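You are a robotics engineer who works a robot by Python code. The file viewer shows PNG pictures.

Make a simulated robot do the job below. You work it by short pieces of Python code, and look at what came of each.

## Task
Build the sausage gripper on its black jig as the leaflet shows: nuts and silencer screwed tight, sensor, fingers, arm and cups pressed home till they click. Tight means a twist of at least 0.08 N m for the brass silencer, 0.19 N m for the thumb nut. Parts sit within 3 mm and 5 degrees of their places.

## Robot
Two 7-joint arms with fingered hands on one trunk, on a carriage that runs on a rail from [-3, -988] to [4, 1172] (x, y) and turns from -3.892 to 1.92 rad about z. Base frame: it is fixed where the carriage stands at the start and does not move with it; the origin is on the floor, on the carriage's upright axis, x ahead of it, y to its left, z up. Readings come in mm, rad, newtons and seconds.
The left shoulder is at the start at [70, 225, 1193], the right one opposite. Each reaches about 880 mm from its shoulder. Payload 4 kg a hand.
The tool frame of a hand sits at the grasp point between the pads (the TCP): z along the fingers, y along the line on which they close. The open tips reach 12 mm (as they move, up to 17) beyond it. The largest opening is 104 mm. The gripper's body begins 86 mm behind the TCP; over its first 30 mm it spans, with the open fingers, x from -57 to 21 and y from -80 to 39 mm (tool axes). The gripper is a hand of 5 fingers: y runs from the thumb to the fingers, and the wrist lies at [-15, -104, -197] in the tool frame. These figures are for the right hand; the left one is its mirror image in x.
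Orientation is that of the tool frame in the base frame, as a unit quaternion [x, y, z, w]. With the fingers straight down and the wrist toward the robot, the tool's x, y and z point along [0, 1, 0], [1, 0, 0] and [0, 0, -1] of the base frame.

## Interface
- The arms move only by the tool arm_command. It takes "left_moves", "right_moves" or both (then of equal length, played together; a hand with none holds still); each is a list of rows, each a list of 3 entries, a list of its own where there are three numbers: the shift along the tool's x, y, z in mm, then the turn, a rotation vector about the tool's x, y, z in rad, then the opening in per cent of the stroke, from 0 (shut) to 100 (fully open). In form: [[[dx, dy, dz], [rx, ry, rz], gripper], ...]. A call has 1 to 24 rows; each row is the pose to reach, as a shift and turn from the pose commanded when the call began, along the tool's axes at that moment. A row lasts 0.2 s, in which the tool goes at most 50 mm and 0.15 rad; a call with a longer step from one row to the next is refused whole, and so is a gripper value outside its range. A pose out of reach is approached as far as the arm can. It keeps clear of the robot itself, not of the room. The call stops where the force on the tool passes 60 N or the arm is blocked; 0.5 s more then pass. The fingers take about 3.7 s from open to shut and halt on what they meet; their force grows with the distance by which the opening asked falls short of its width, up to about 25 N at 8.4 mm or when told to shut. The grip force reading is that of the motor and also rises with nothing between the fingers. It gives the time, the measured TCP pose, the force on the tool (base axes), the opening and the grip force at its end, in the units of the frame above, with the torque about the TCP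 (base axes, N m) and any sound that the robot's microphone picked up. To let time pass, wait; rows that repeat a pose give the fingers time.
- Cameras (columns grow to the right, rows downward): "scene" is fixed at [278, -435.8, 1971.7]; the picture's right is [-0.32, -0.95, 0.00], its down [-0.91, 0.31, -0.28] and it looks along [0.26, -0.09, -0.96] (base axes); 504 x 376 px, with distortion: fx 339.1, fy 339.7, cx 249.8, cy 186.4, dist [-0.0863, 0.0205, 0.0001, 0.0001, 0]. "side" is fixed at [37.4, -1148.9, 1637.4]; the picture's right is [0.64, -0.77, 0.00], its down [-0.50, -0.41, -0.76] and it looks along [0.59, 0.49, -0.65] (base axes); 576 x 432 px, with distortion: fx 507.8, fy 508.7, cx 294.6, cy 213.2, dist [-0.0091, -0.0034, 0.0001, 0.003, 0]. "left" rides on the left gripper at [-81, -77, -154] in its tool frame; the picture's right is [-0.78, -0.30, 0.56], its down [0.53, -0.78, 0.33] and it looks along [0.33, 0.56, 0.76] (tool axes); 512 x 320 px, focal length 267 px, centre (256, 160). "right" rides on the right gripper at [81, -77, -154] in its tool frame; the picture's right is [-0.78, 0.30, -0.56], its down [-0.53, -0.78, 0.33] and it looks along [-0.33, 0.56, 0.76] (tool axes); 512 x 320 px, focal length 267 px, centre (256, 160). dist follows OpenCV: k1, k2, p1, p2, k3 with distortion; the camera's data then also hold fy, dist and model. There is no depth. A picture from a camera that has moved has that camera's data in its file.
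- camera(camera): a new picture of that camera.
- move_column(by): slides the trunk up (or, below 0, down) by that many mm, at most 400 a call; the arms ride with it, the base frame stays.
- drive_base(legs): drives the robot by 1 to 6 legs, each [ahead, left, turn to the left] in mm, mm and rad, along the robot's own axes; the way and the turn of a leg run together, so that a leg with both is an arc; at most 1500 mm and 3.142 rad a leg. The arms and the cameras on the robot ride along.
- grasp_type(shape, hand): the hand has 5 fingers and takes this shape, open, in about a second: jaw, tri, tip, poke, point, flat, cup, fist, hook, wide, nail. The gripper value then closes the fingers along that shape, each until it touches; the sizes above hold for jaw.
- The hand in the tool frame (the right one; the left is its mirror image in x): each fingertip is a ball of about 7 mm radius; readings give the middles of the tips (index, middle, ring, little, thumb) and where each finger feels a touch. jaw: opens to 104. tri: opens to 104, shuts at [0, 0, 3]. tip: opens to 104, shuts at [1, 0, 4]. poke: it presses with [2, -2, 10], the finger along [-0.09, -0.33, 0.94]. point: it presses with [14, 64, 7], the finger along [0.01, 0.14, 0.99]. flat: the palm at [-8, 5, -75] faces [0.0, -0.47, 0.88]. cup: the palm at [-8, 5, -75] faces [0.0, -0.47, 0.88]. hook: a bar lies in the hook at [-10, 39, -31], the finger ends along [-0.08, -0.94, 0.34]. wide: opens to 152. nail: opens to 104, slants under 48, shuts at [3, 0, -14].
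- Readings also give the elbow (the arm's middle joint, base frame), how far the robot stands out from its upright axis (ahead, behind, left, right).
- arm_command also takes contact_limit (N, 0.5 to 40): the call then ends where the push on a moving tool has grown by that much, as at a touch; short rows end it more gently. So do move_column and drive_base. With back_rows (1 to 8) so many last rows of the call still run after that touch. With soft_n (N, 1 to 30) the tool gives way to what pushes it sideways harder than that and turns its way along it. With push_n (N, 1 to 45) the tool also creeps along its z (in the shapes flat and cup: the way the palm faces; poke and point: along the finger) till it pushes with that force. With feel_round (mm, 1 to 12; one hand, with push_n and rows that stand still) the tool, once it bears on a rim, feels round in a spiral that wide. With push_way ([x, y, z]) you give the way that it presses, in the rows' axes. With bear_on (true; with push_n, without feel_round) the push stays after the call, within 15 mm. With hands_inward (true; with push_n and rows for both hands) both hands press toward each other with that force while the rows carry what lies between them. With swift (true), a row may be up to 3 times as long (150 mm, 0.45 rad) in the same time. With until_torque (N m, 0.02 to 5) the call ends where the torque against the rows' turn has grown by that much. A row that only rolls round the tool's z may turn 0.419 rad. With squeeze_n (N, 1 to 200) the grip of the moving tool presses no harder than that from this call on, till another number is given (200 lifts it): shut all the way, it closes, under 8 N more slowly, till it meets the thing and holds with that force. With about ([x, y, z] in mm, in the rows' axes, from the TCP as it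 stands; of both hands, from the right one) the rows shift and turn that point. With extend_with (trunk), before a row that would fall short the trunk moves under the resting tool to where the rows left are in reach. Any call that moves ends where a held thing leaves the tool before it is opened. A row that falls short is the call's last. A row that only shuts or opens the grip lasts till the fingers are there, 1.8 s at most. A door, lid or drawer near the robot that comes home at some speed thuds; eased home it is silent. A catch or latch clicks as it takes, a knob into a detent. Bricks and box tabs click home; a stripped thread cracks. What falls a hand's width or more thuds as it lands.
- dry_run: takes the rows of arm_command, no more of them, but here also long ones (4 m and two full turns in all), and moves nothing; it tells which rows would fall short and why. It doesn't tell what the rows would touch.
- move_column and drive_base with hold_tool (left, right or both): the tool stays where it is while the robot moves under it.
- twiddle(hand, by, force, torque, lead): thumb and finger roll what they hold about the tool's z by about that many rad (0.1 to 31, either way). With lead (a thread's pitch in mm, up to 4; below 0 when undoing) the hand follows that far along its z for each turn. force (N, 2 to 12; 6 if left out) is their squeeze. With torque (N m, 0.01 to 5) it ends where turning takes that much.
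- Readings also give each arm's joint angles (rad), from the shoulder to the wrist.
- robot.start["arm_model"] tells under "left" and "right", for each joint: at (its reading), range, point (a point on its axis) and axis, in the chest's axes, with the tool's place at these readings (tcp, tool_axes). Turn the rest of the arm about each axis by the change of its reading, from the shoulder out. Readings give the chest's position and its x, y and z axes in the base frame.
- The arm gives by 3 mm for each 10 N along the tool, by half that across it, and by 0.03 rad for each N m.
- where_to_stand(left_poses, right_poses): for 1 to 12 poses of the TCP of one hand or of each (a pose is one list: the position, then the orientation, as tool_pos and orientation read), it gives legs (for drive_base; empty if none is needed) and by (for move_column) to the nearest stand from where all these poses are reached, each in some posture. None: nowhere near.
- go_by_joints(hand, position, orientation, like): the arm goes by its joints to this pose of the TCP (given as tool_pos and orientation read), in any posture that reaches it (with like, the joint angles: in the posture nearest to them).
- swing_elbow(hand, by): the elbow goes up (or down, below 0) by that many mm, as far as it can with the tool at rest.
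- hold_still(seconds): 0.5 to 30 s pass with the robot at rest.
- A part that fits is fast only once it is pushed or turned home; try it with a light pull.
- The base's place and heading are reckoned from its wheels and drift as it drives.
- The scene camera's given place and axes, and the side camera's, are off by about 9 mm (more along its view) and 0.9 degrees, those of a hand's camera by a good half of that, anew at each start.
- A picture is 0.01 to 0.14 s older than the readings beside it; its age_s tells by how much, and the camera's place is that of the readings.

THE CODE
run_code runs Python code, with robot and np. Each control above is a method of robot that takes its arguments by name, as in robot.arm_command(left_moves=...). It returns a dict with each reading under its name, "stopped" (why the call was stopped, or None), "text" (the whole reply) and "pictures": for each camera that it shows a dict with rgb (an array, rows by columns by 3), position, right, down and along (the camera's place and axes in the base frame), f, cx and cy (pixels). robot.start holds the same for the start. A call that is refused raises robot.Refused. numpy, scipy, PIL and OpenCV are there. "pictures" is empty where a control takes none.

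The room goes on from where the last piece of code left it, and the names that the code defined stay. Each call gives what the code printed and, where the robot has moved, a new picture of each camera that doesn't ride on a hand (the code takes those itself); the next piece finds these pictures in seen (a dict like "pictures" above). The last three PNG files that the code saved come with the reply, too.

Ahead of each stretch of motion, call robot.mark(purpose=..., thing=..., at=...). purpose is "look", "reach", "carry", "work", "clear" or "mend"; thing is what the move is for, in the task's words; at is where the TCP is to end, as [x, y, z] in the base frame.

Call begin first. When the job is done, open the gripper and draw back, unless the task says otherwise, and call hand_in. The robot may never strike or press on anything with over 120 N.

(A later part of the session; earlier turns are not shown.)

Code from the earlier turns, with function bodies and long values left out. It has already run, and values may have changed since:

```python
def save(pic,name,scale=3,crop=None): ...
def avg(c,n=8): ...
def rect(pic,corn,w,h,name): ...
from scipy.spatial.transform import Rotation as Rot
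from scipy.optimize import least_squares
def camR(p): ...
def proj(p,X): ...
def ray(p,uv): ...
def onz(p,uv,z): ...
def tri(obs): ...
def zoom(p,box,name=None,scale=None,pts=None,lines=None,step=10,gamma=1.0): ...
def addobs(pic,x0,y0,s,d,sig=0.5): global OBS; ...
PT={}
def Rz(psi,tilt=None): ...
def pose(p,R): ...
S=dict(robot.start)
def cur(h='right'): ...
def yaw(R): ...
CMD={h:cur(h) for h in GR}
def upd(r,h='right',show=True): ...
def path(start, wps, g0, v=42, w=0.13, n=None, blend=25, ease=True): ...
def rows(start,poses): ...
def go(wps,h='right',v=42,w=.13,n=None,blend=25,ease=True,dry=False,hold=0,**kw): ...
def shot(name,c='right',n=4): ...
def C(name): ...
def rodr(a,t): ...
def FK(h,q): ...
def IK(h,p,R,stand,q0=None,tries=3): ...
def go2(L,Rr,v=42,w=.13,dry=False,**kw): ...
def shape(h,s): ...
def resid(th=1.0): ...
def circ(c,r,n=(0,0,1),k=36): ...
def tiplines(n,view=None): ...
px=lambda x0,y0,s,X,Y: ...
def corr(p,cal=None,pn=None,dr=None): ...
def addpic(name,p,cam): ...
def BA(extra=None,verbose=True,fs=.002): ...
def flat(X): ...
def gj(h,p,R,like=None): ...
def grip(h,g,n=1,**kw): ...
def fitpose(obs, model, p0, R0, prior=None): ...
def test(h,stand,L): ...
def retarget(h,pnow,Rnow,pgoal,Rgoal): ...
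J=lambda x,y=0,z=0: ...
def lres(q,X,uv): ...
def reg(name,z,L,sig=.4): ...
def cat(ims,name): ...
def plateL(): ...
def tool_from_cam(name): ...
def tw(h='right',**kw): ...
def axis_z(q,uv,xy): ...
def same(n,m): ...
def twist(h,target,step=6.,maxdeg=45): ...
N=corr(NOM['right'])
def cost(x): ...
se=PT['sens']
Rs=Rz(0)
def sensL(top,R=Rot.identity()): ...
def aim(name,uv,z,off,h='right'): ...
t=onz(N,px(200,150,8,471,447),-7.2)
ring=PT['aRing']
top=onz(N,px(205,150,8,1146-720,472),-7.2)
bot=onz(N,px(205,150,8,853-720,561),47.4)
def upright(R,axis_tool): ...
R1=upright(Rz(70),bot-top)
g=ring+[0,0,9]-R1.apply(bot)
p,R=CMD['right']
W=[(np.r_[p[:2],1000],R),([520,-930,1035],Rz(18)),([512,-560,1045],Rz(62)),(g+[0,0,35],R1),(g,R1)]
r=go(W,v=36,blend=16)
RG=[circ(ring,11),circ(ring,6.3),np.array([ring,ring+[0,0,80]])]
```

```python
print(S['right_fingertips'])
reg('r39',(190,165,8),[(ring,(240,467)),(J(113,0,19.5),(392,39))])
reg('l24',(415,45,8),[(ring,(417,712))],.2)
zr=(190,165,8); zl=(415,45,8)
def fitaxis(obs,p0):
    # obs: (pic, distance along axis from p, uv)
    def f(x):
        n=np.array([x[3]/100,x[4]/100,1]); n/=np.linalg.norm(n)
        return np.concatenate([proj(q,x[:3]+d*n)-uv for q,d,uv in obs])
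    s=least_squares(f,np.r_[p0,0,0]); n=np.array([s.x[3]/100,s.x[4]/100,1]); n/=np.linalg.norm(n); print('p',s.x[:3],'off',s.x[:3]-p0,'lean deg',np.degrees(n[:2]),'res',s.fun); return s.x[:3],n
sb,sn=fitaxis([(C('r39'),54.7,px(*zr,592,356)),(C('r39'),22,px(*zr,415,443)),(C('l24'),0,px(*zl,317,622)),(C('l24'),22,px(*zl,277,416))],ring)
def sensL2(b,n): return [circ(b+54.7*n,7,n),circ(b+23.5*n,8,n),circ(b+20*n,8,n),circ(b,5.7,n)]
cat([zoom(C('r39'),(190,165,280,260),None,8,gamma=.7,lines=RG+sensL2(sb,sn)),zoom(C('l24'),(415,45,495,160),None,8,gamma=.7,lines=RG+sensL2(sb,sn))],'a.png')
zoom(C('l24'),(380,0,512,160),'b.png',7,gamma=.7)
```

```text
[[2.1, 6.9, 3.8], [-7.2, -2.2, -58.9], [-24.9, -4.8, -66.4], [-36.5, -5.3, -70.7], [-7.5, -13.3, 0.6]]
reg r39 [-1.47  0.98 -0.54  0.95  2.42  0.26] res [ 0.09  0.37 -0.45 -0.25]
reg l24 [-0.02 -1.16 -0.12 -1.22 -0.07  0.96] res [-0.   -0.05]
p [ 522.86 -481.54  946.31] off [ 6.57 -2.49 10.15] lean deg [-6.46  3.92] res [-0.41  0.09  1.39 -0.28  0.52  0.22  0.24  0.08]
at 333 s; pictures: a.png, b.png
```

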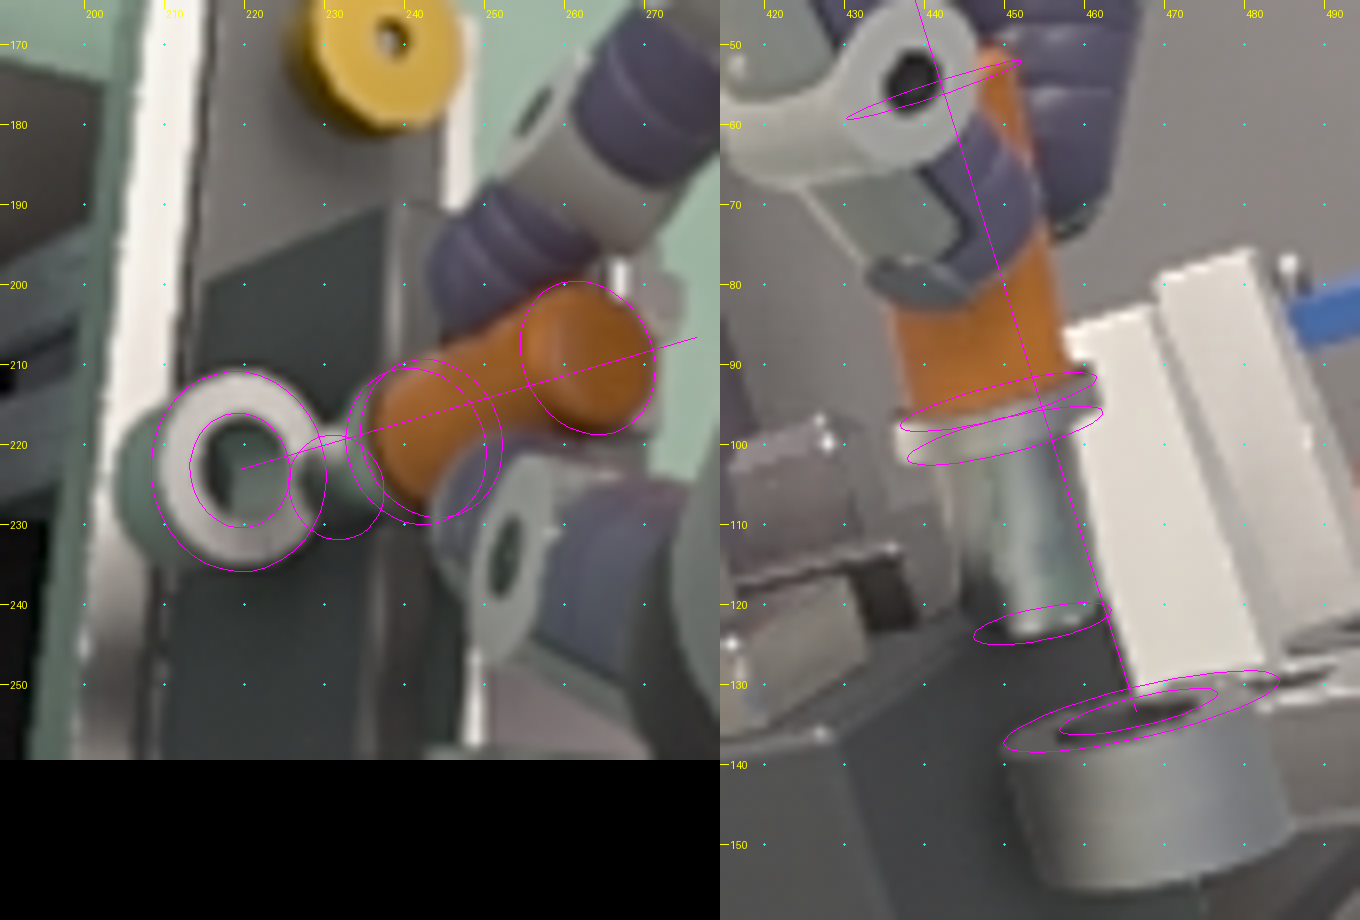

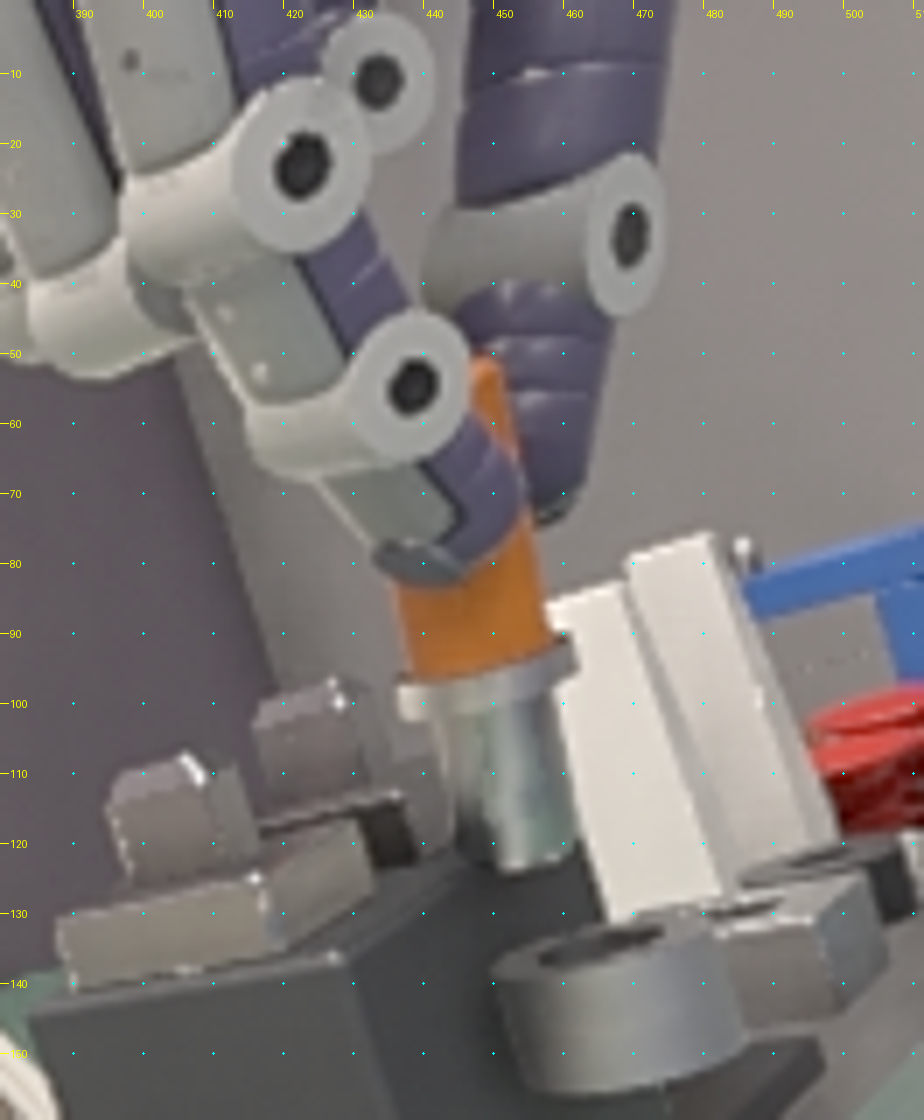

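```python
def align(h,b,n,goal,frac=1.):
    v=np.cross(n,[0,0,1.]); D=Rot.from_rotvec(frac*v/np.linalg.norm(v)*np.arcsin(np.linalg.norm(v))); p,R=CMD[h]
    return np.array(goal)+D.apply(p-b),D*R
g,R2=align('right',sb,sn,ring+[0,0,3.5]); p,R=CMD['right']; print(g-p)
r=go([(p+[-1.5,0,2.5],R),(g+[0,0,6],R2),(g,R2)],n=4,blend=1,v=5,w=.08); print(r['right_fingertips'])
shot('r40'); shot('l25','left'); same('l25','l24')
L=sensL2(ring+[0,0,3.5],np.array([0,0,1.]))
cat([zoom(C('r40'),(190,165,280,260),None,8,gamma=.7,lines=RG+L),zoom(C('l25'),(415,45,495,160),None,8,gamma=.7,lines=RG+L)],'a.png')
cat([zoom(C('r40'),(190,165,280,260),None,8,gamma=.7),zoom(C('l25'),(415,45,495,160),None,8,gamma=.7)],'b.png')
```

```text
[-1.29 -0.72 -6.01]
t=334.5 pos=[ 515.7 -477.   984.2] yaw=70.08 z=(-0.0904,0.0624) F=[0.0, -0.1, -0.6] M=[0.0, 0.01, 0.05] open=8.5 grip=6.6 stopped=None
    {'right_touch': [[-0.2, 3.8, 4.1], None, None, None, [-4.9, -9.3, 2.1]], "right joints allow a turn about the tool's z of": [2.618, -1.571]}
[[2.1, 6.9, 3.8], [-7.2, -2.2, -58.9], [-24.9, -4.8, -66.4], [-36.5, -5.3, -70.7], [-5.6, -15.5, 1.7]]
at 334 s; pictures: scene, side, a.png, b.png
```

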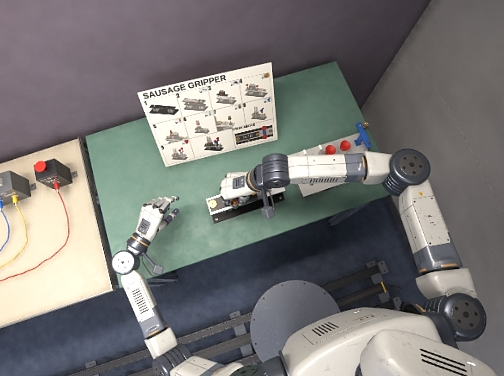

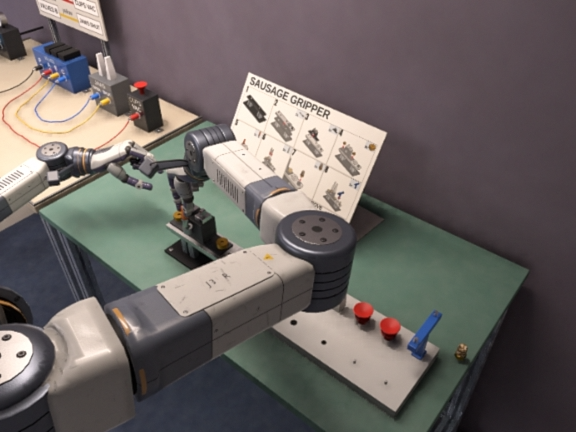

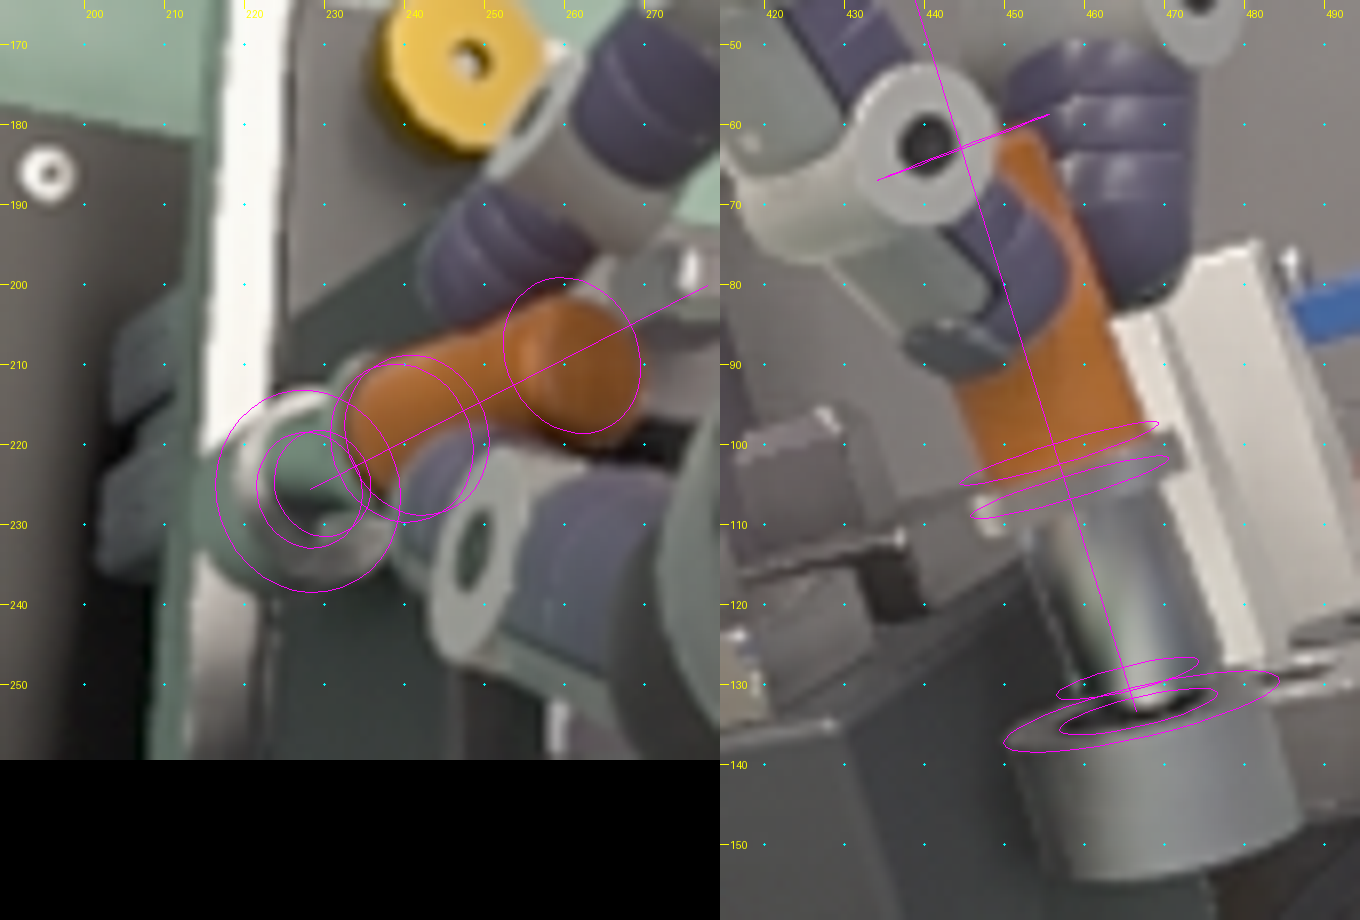

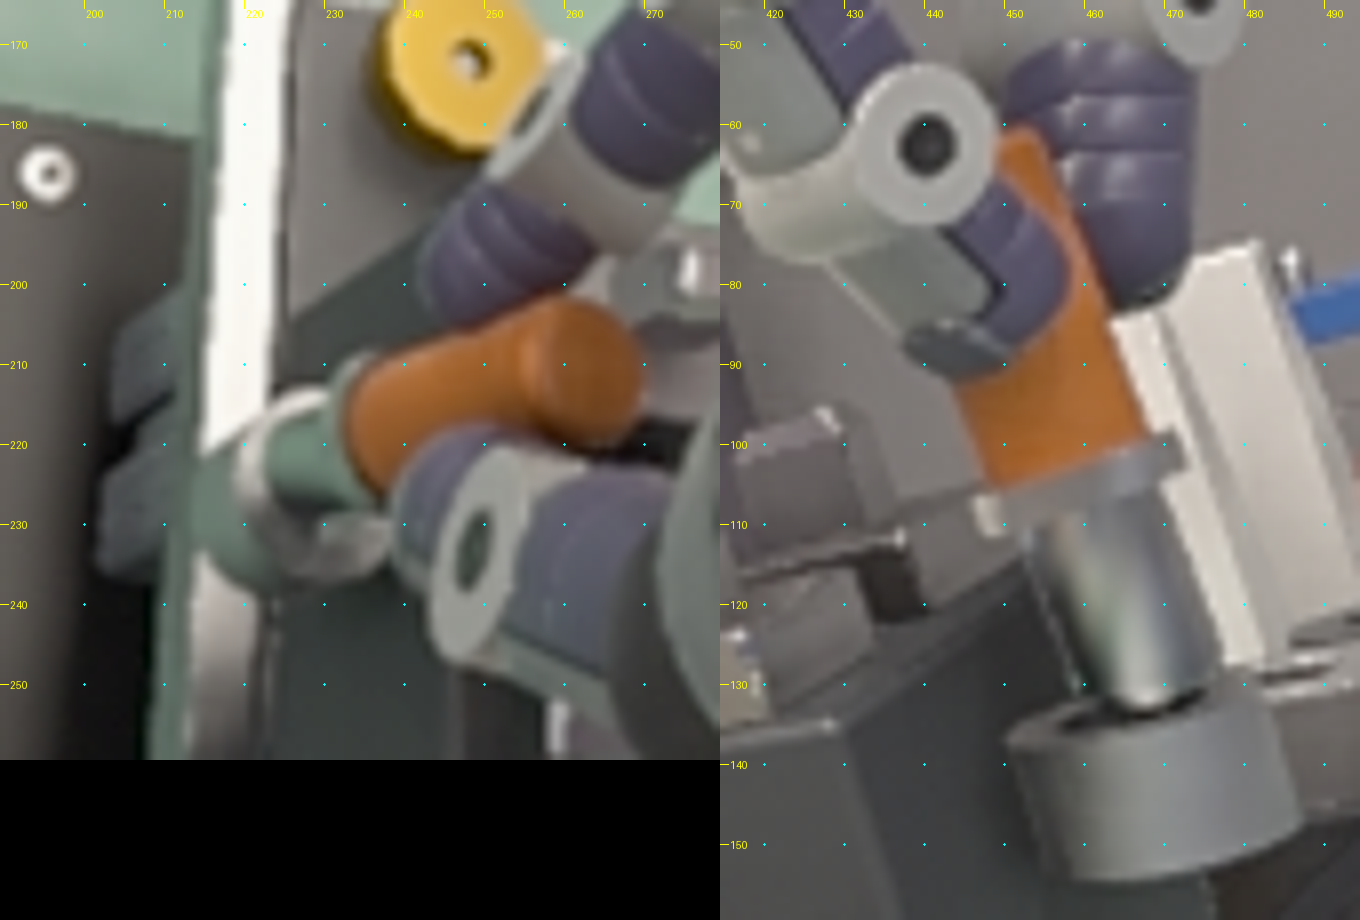

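```python
reg('r40',zr,[(ring,(313,487)),(J(113,0,19.5),(473,60))])
reg('l25',zl,[(ring,(422,702))],.2)
sb,sn=fitaxis([(C('r40'),54.7,px(*zr,583,370)),(C('r40'),0,px(*zr,313,468)),(C('l25'),0,px(*zl,425,688)),(C('l25'),22,px(*zl,358,484))],ring)
g,R2=align('right',sb,sn,np.r_[ring[:2],sb[2]],.7); print(g-CMD['right'][0])
r=go([(g+[0,0,-.5],R2),(g+[0,0,-24],R2)],v=2,w=.02,blend=.5,ease=False,contact_limit=4); print(r['right_fingertips'])
shot('r41'); shot('l26','left'); same('l26','l25')
cat([zoom(C('r41'),(190,165,280,260),None,8,gamma=.7),zoom(C('l26'),(415,55,495,170),None,8,gamma=.7)],'a.png')
```

```text
reg r40 [-0.4   0.21  0.1   0.19  1.31  0.51] res [ 0.41  0.04 -0.61 -0.01]
reg l25 [-0.21 -0.47  0.11 -0.48  0.3   0.41] res [-0.01 -0.02]
p [ 515.04 -477.44  937.54] off [-1.25  1.61  1.39] lean deg [ 2.7  -2.69] res [-0.25  0.06 -0.22  0.11  0.22  0.39 -0.64 -0.52]
[-0.36  0.   -0.05]
t=338.4 pos=[ 512.6 -476.1  962.2] yaw=70.17 z=(-0.0556,0.0300) F=[-2.6, 2.5, 0.8] M=[0.01, -0.04, -0.06] open=7.0 grip=11.7 stopped=stopped in row 15 (right hand): the force on the tool changed by as much as was asked; the commanded pose now lies on the row's line, as far along as the tool got
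    {'right_touch': [[-1.9, 3.8, 2.2], None, None, None, [-6.2, -7.7, 2.0]], "right joints allow a turn about the tool's z of": [2.443, -1.571], 'heard': 'snap', 'stopped in row 15 (right hand)': "the force on the tool changed by as much as was asked; the commanded pose now lies on the row's line, as far along as the tool got"}
[[0.9, 6.1, 3.2], [-7.2, -2.2, -58.9], [-24.9, -4.8, -66.4], [-36.5, -5.3, -70.7], [-9.2, -13.2, 1.8]]
at 338 s; pictures: scene, side, a.png
```

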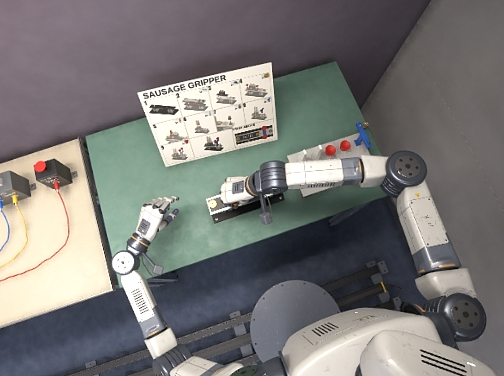

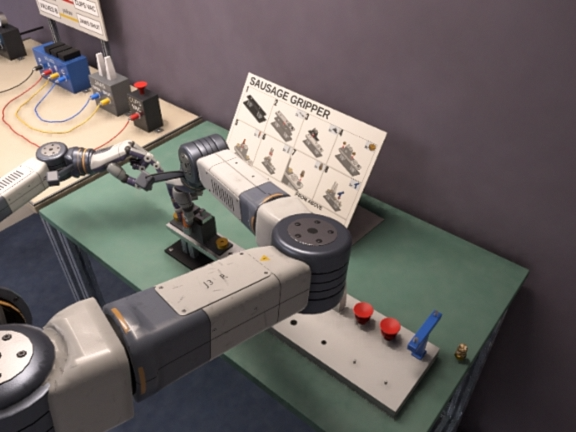

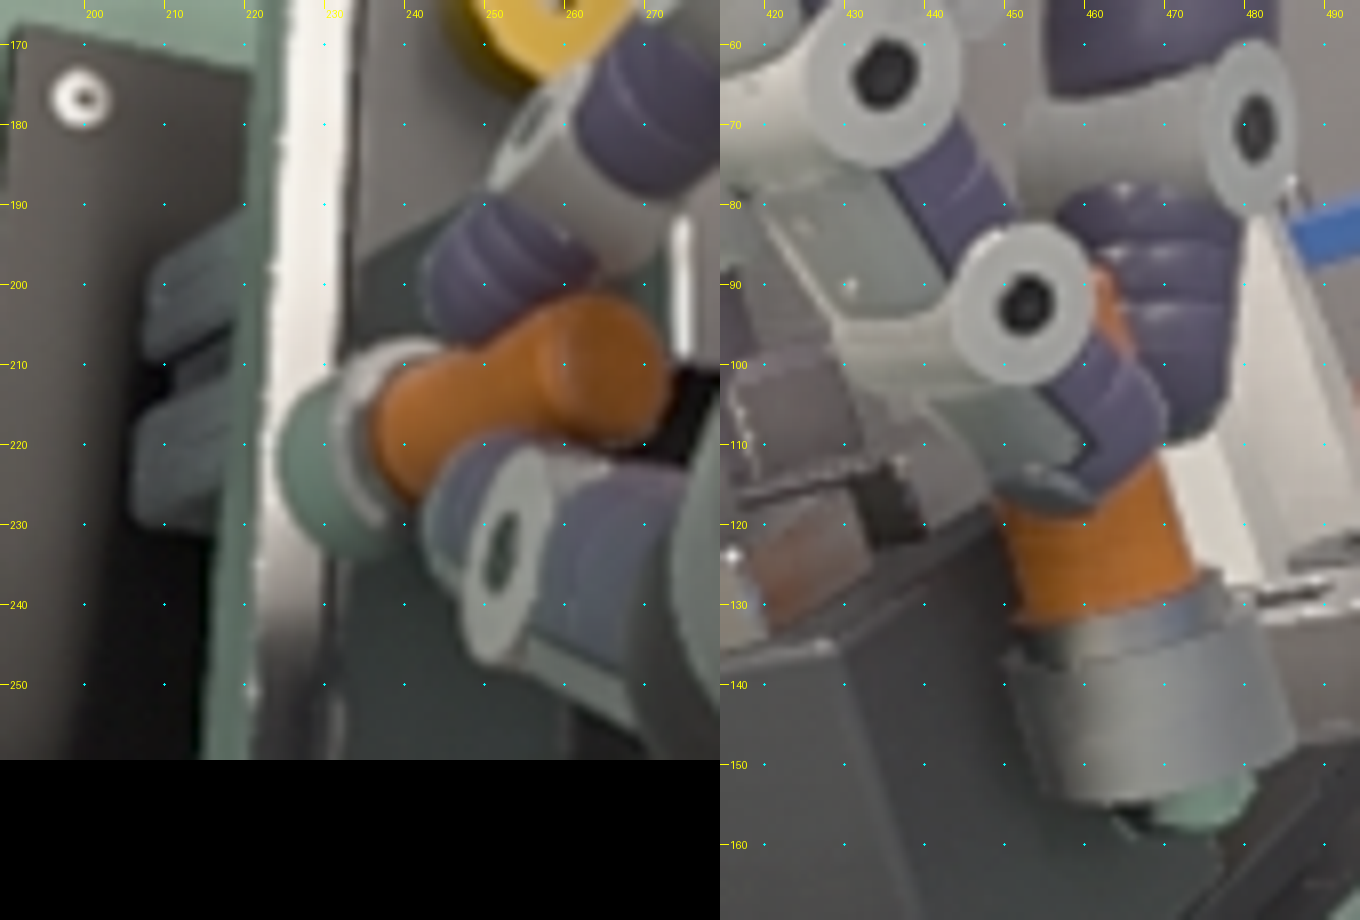

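```python
def pull(thing,lim=3.,d=4.,side=(0,0),h='right'):
    p,R=CMD[h]; robot.mark(purpose='work',thing=thing,at=[float(v) for v in p])
    return go([(p+[side[0],side[1],d],R)],h,v=1.0,ease=False,contact_limit=lim)
r=pull('sensor',3.5,4)
shot('l27','left'); same('l27','l25')
cat([zoom(C(n),(415,55,495,170),None,8,gamma=.7) for n in ['l26','l27']],'a.png')
f2=PT['f2']; f1=PT['f1']
def rectL(c,a,b): return np.array([c+[a,b,0],c+[a,-b,0],c+[-a,-b,0],c+[-a,b,0],c+[a,b,0]])
L=[]
for f in (f1,f2): L+=[rectL(f,8,3.5),rectL(np.r_[f[:2],843.5],10,9),rectL(np.r_[f[:2],865],10,9)]
cat([zoom(C('r16'),(125,80,235,165),None,8,lines=L,gamma=1.5),zoom(C('side0'),(300,245,355,320),None,10,lines=L,gamma=1.3)],'b.png')
zoom(C('r28'),(40,105,250,290),'c.png',6,lines=L,gamma=2)
```

```text
t=339.8 pos=[ 513.5 -482.   962.2] yaw=69.93 z=(-0.0543,0.0259) F=[-1.4, -9.0, 0.1] M=[0.01, 0.01, -0.05] open=3.1 grip=14.4 stopped=stopped in row 4 (right hand): the force on the tool changed by as much as was asked; the commanded pose now lies on the row's line, as far along as the tool got
    {'right_touch': [None, None, None, None, [-2.3, -4.8, -0.5]], "right joints allow a turn about the tool's z of": [2.443, -1.571], 'stopped in row 4 (right hand)': "the force on the tool changed by as much as was asked; the commanded pose now lies on the row's line, as far along as the tool got"}
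at 340 s; pictures: scene, side, a.png, b.png, c.png
```

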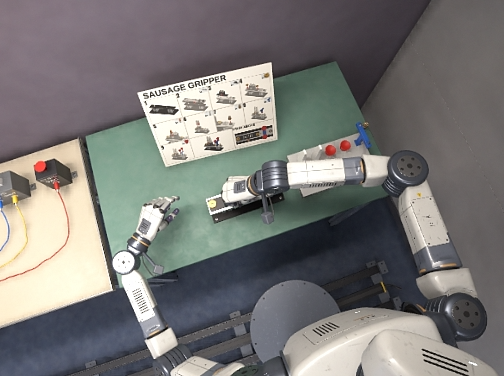

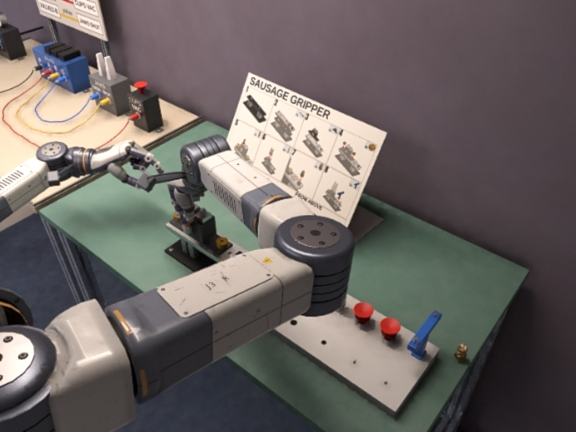

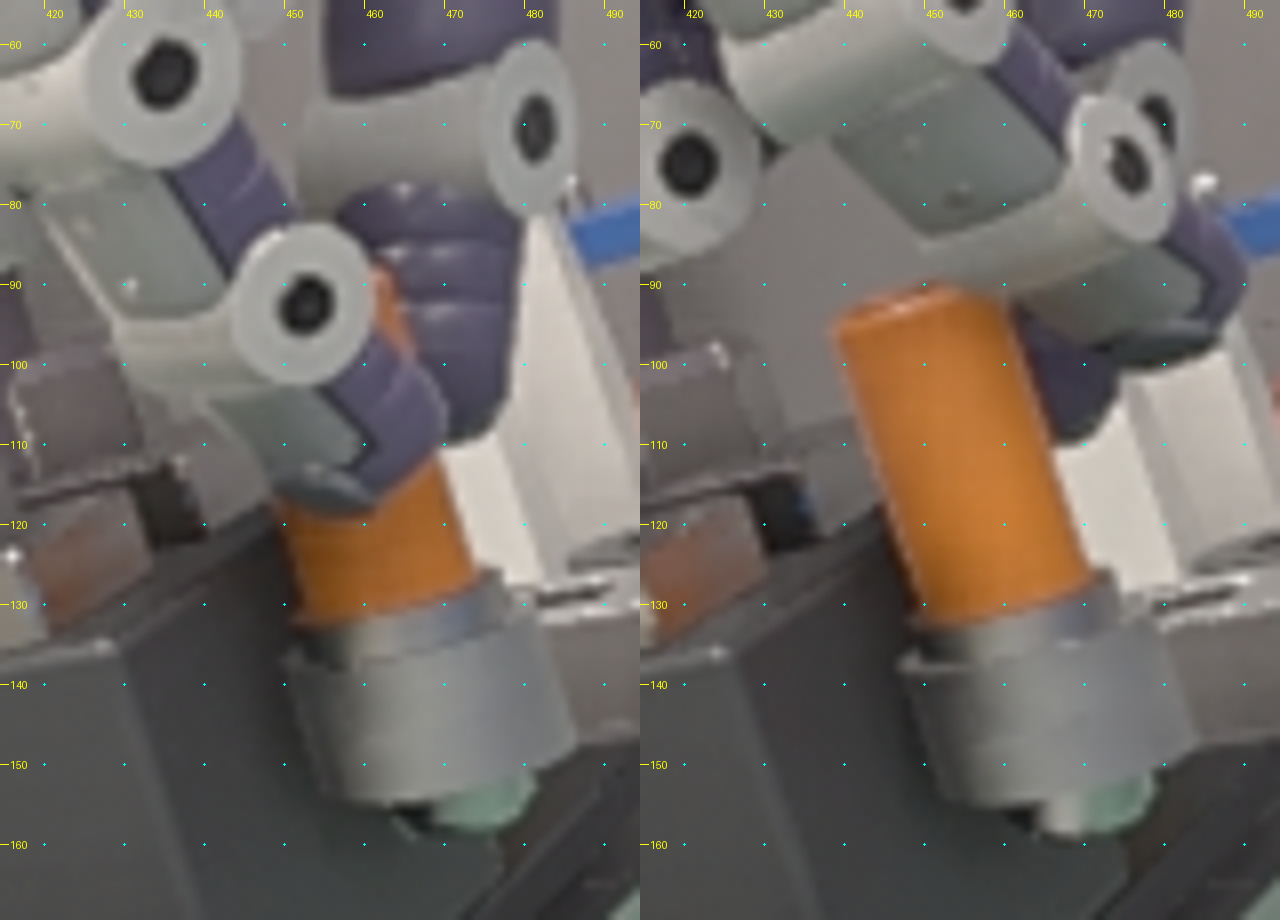

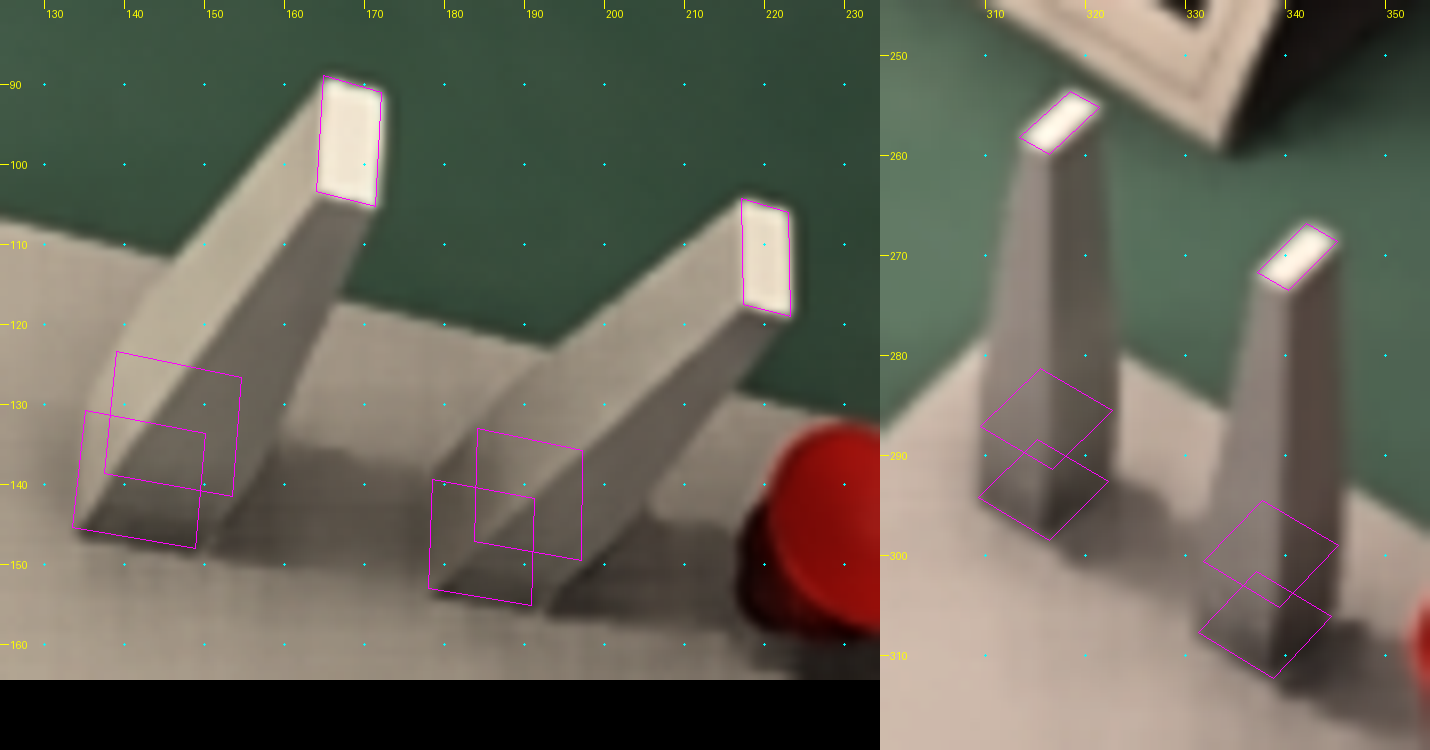

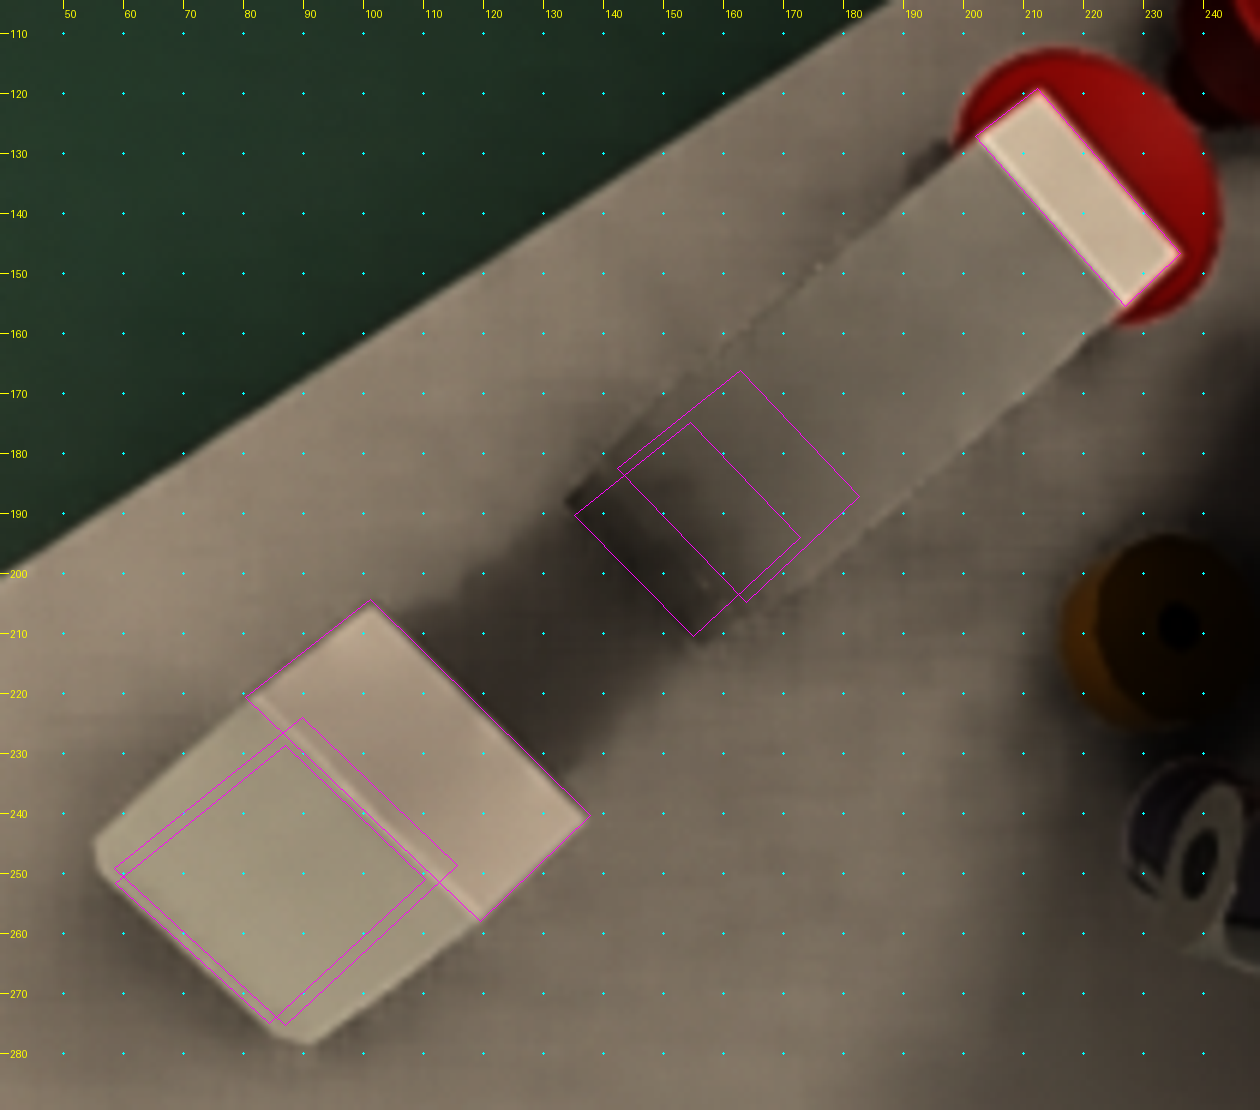

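```python
robot.mark(purpose='clear',thing='sensor',at=[510,-485,1030])
r=grip('right',26,squeeze_n=8)
shot('l28','left'); same('l28','l25')
zoom(C('l28'),(400,40,512,170),'a.png',7,gamma=.7)
```

```text
t=341.6 pos=[ 515.1 -479.2  960.8] yaw=69.94 z=(-0.0547,0.0239) F=[-0.8, 0.0, -0.2] M=[0.0, 0.02, 0.03] open=27.1 grip=0.1 stopped=None
    {'left_mean force': [0.14, -0.05, 0.05], 'right_mean force': [-2.18, -2.32, 0.86], "right joints allow a turn about the tool's z of": [2.618, -1.571]}
[[0.7, 21.8, 3.8], [-9.6, -4.8, -47.1], [-24.7, -8.3, -56.3], [-36.3, -8.1, -61.9], [-0.7, -20.7, 3.8]]
at 342 s; pictures: scene, side, a.png
```

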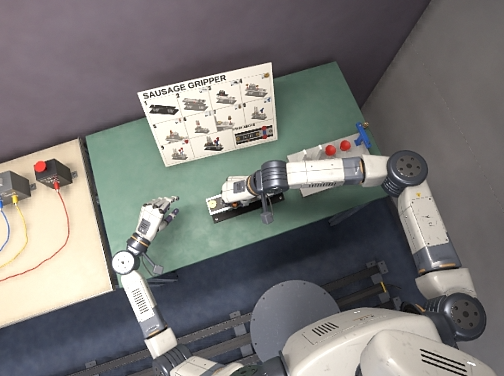

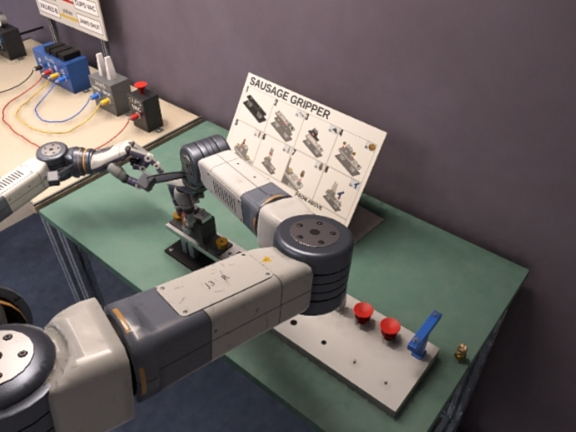

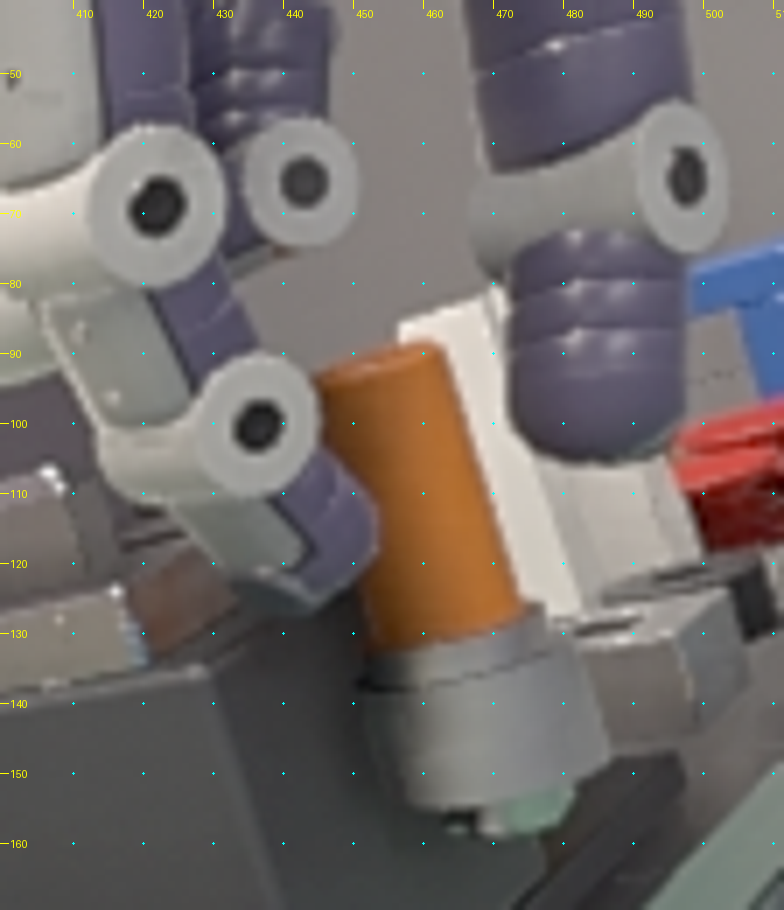

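```python
robot.mark(purpose='work',thing='sensor',at=[516,-479,962])
r=grip('right',0,2,squeeze_n=5)
p,R=CMD['right']
r=go([(p+[0,0,3],R)],n=3,ease=False,hold=2)
shot('l29','left'); same('l29','l25')
cat([zoom(C(n),(415,55,495,170),None,8,gamma=.7) for n in ['l28','l29']],'a.png')
```

```text
t=343.3 pos=[ 512.8 -479.3  962.1] yaw=69.93 z=(-0.0543,0.0259) F=[-1.2, 2.7, -1.0] M=[0.03, 0.0, 0.01] open=7.6 grip=3.3 stopped=None
    {'left_mean force': [-0.27, 0.01, 0.08], 'right_mean force': [-0.03, 0.96, 0.01], 'right_touch': [[-2.0, 9.4, 4.0], None, None, None, [-1.4, -4.0, 2.6]], "right joints allow a turn about the tool's z of": [2.618, -1.571]}
[[0.2, 13.1, 5.5], [-8.9, -2.1, -53.2], [-26.1, -5.5, -59.9], [-36.7, -7.7, -66.1], [-0.1, -10.5, 3.1]]
t=344.5 pos=[ 513.7 -478.5  964. ] yaw=69.93 z=(-0.0563,0.0262) F=[-0.3, -0.9, -3.8] M=[0.0, -0.02, 0.0] open=6.2 grip=5.1 stopped=None
    {'left_mean force': [-0.14, 0.22, -0.17], 'right_mean force': [-0.81, -1.32, -3.16], 'right_touch': [[-1.6, 6.7, 3.8], None, None, None, [-2.1, -4.6, 2.8]], "right joints allow a turn about the tool's z of": [2.443, -1.571]}
at 345 s; pictures: scene, side, a.png
```

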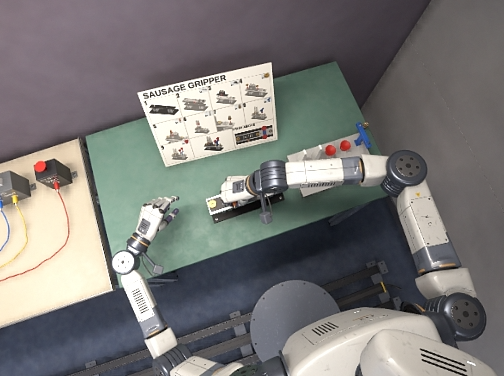

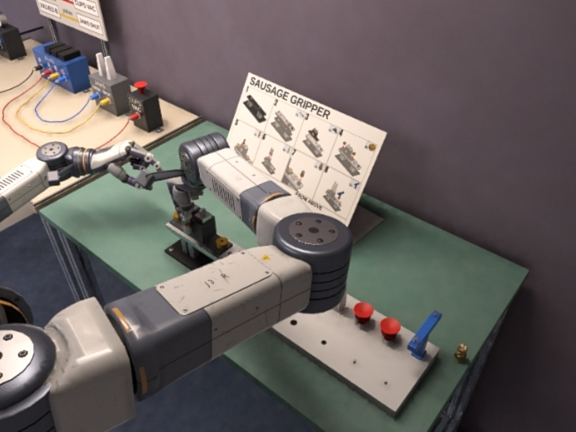

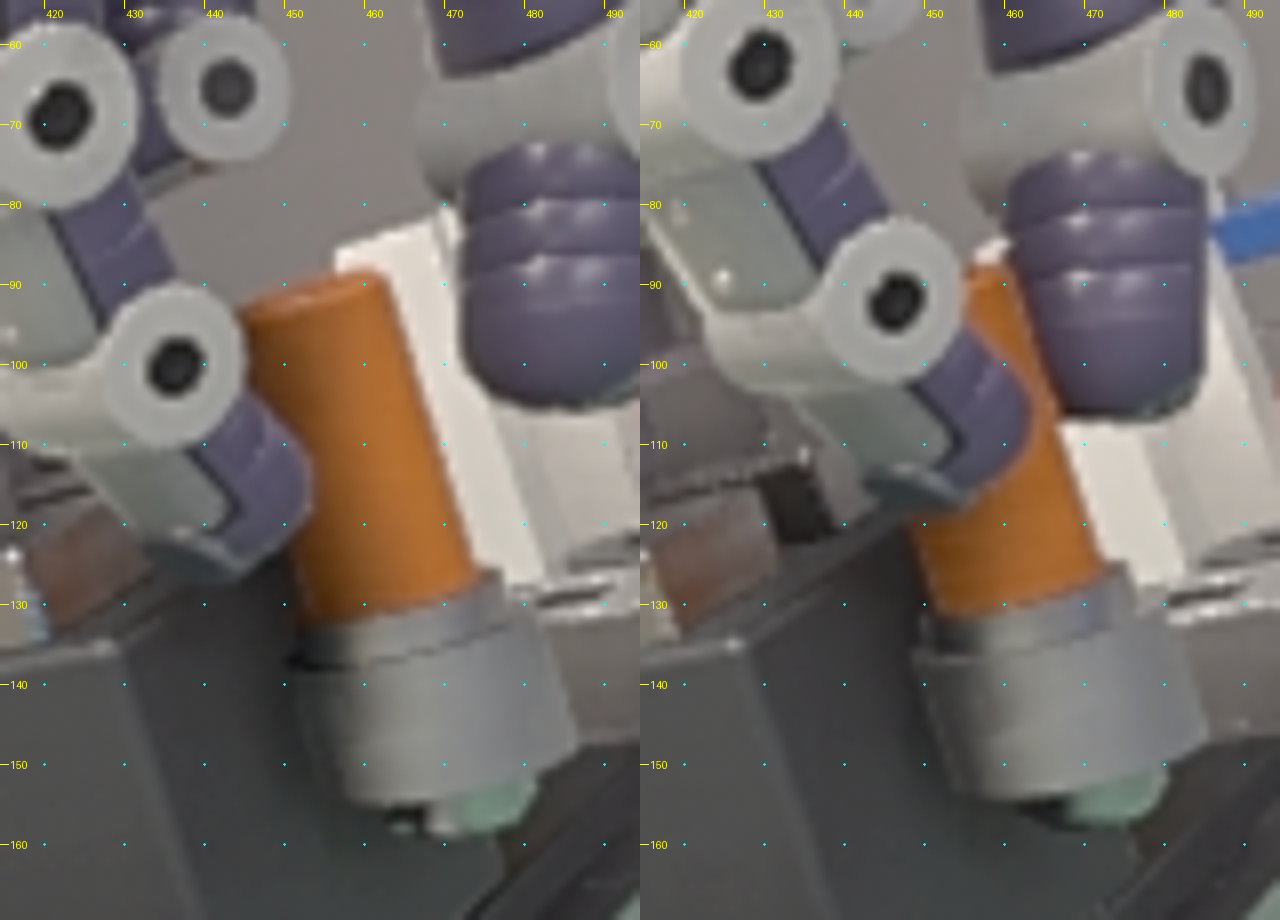

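```python
robot.mark(purpose='clear',thing='sensor',at=[512,-490,1030])
grip('right',24)
p,R=CMD['right']; Rf=Rz(-.4); g=np.r_[f2[:2],908.]
robot.mark(purpose='reach',thing='first finger',at=[float(v) for v in g])
r=go([(p+[0,0,35],R,30),([525,-560,1035],Rz(50),60),(g+[-8,0,115],Rf,100)],v=38,blend=16)
shape('right','tri')
r=go([(g+[0,0,62],Rf,46)],v=20,hold=2); print(r['right_fingertips'])
shot('r42'); shot('l30','left'); same('l30','l25')
def fingL(top,R=Rot.identity()):
    rr=lambda z,a,b:top+R.apply(np.array([[a,b,z],[a,-b,z],[-a,-b,z],[-a,b,z],[a,b,z]]))
    return [rr(0,8,3.5),rr(-105.3,10.8,9.6)]
zoom(C('r42'),(100,110,330,290),'a.png',6,lines=fingL(f1)+fingL(f2),gamma=1.2)
```

```text
t=345.9 pos=[ 514.  -477.1  966.1] yaw=70.05 z=(-0.0544,0.0258) F=[-0.5, 0.2, -0.4] M=[0.01, -0.01, -0.02] open=23.0 grip=0.1 stopped=None
    {'left_mean force': [-0.17, 0.01, 0.16], 'right_mean force': [-0.56, -0.34, -1.0], "right joints allow a turn about the tool's z of": [2.443, -1.571]}
[[0.0, 19.9, 3.2], [-8.6, -4.8, -49.2], [-24.3, -7.1, -56.8], [-37.2, -6.9, -64.0], [0.2, -21.4, 3.3]]
t=349.2 pos=[ 598.2 -798.7 1023.2] yaw=-0.49 z=(0.0000,0.0085) F=[-1.1, 0.7, -0.6] M=[0.03, 0.01, 0.01] open=98.8 grip=0.0 stopped=None
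    {"right joints allow a turn about the tool's z of": [2.618, -3.491]}
t=350.1 pos=[ 598.2 -798.8 1023.2] yaw=-0.32 z=(0.0014,0.0042) F=[0.0, 0.2, 0.4] M=[0.0, 0.03, 0.0] open=93.3 grip=0.0 stopped=None
[[8.8, 58.9, 1.8], [-9.2, 53.6, 3.6], [-24.9, -6.6, -54.6], [-36.0, -9.6, -62.2], [0.4, -58.3, 2.0]]
t=352.9 pos=[ 608.2 -799.   970.2] yaw=-0.32 z=(0.0014,0.0042) F=[-0.3, 0.4, 0.2] M=[-0.01, 0.0, 0.02] open=47.1 grip=0.2 stopped=None
    {'left_mean force': [-0.04, 0.15, -0.38], 'right_mean force': [-0.58, 0.3, 0.06], "right joints allow a turn about the tool's z of": [2.443, -3.316]}
[[9.4, 29.5, 4.3], [-9.2, 30.5, 3.8], [-24.9, -6.7, -55.9], [-37.0, -7.3, -62.0], [-0.3, -31.0, 3.5]]
at 353 s; pictures: scene, side, a.png
```

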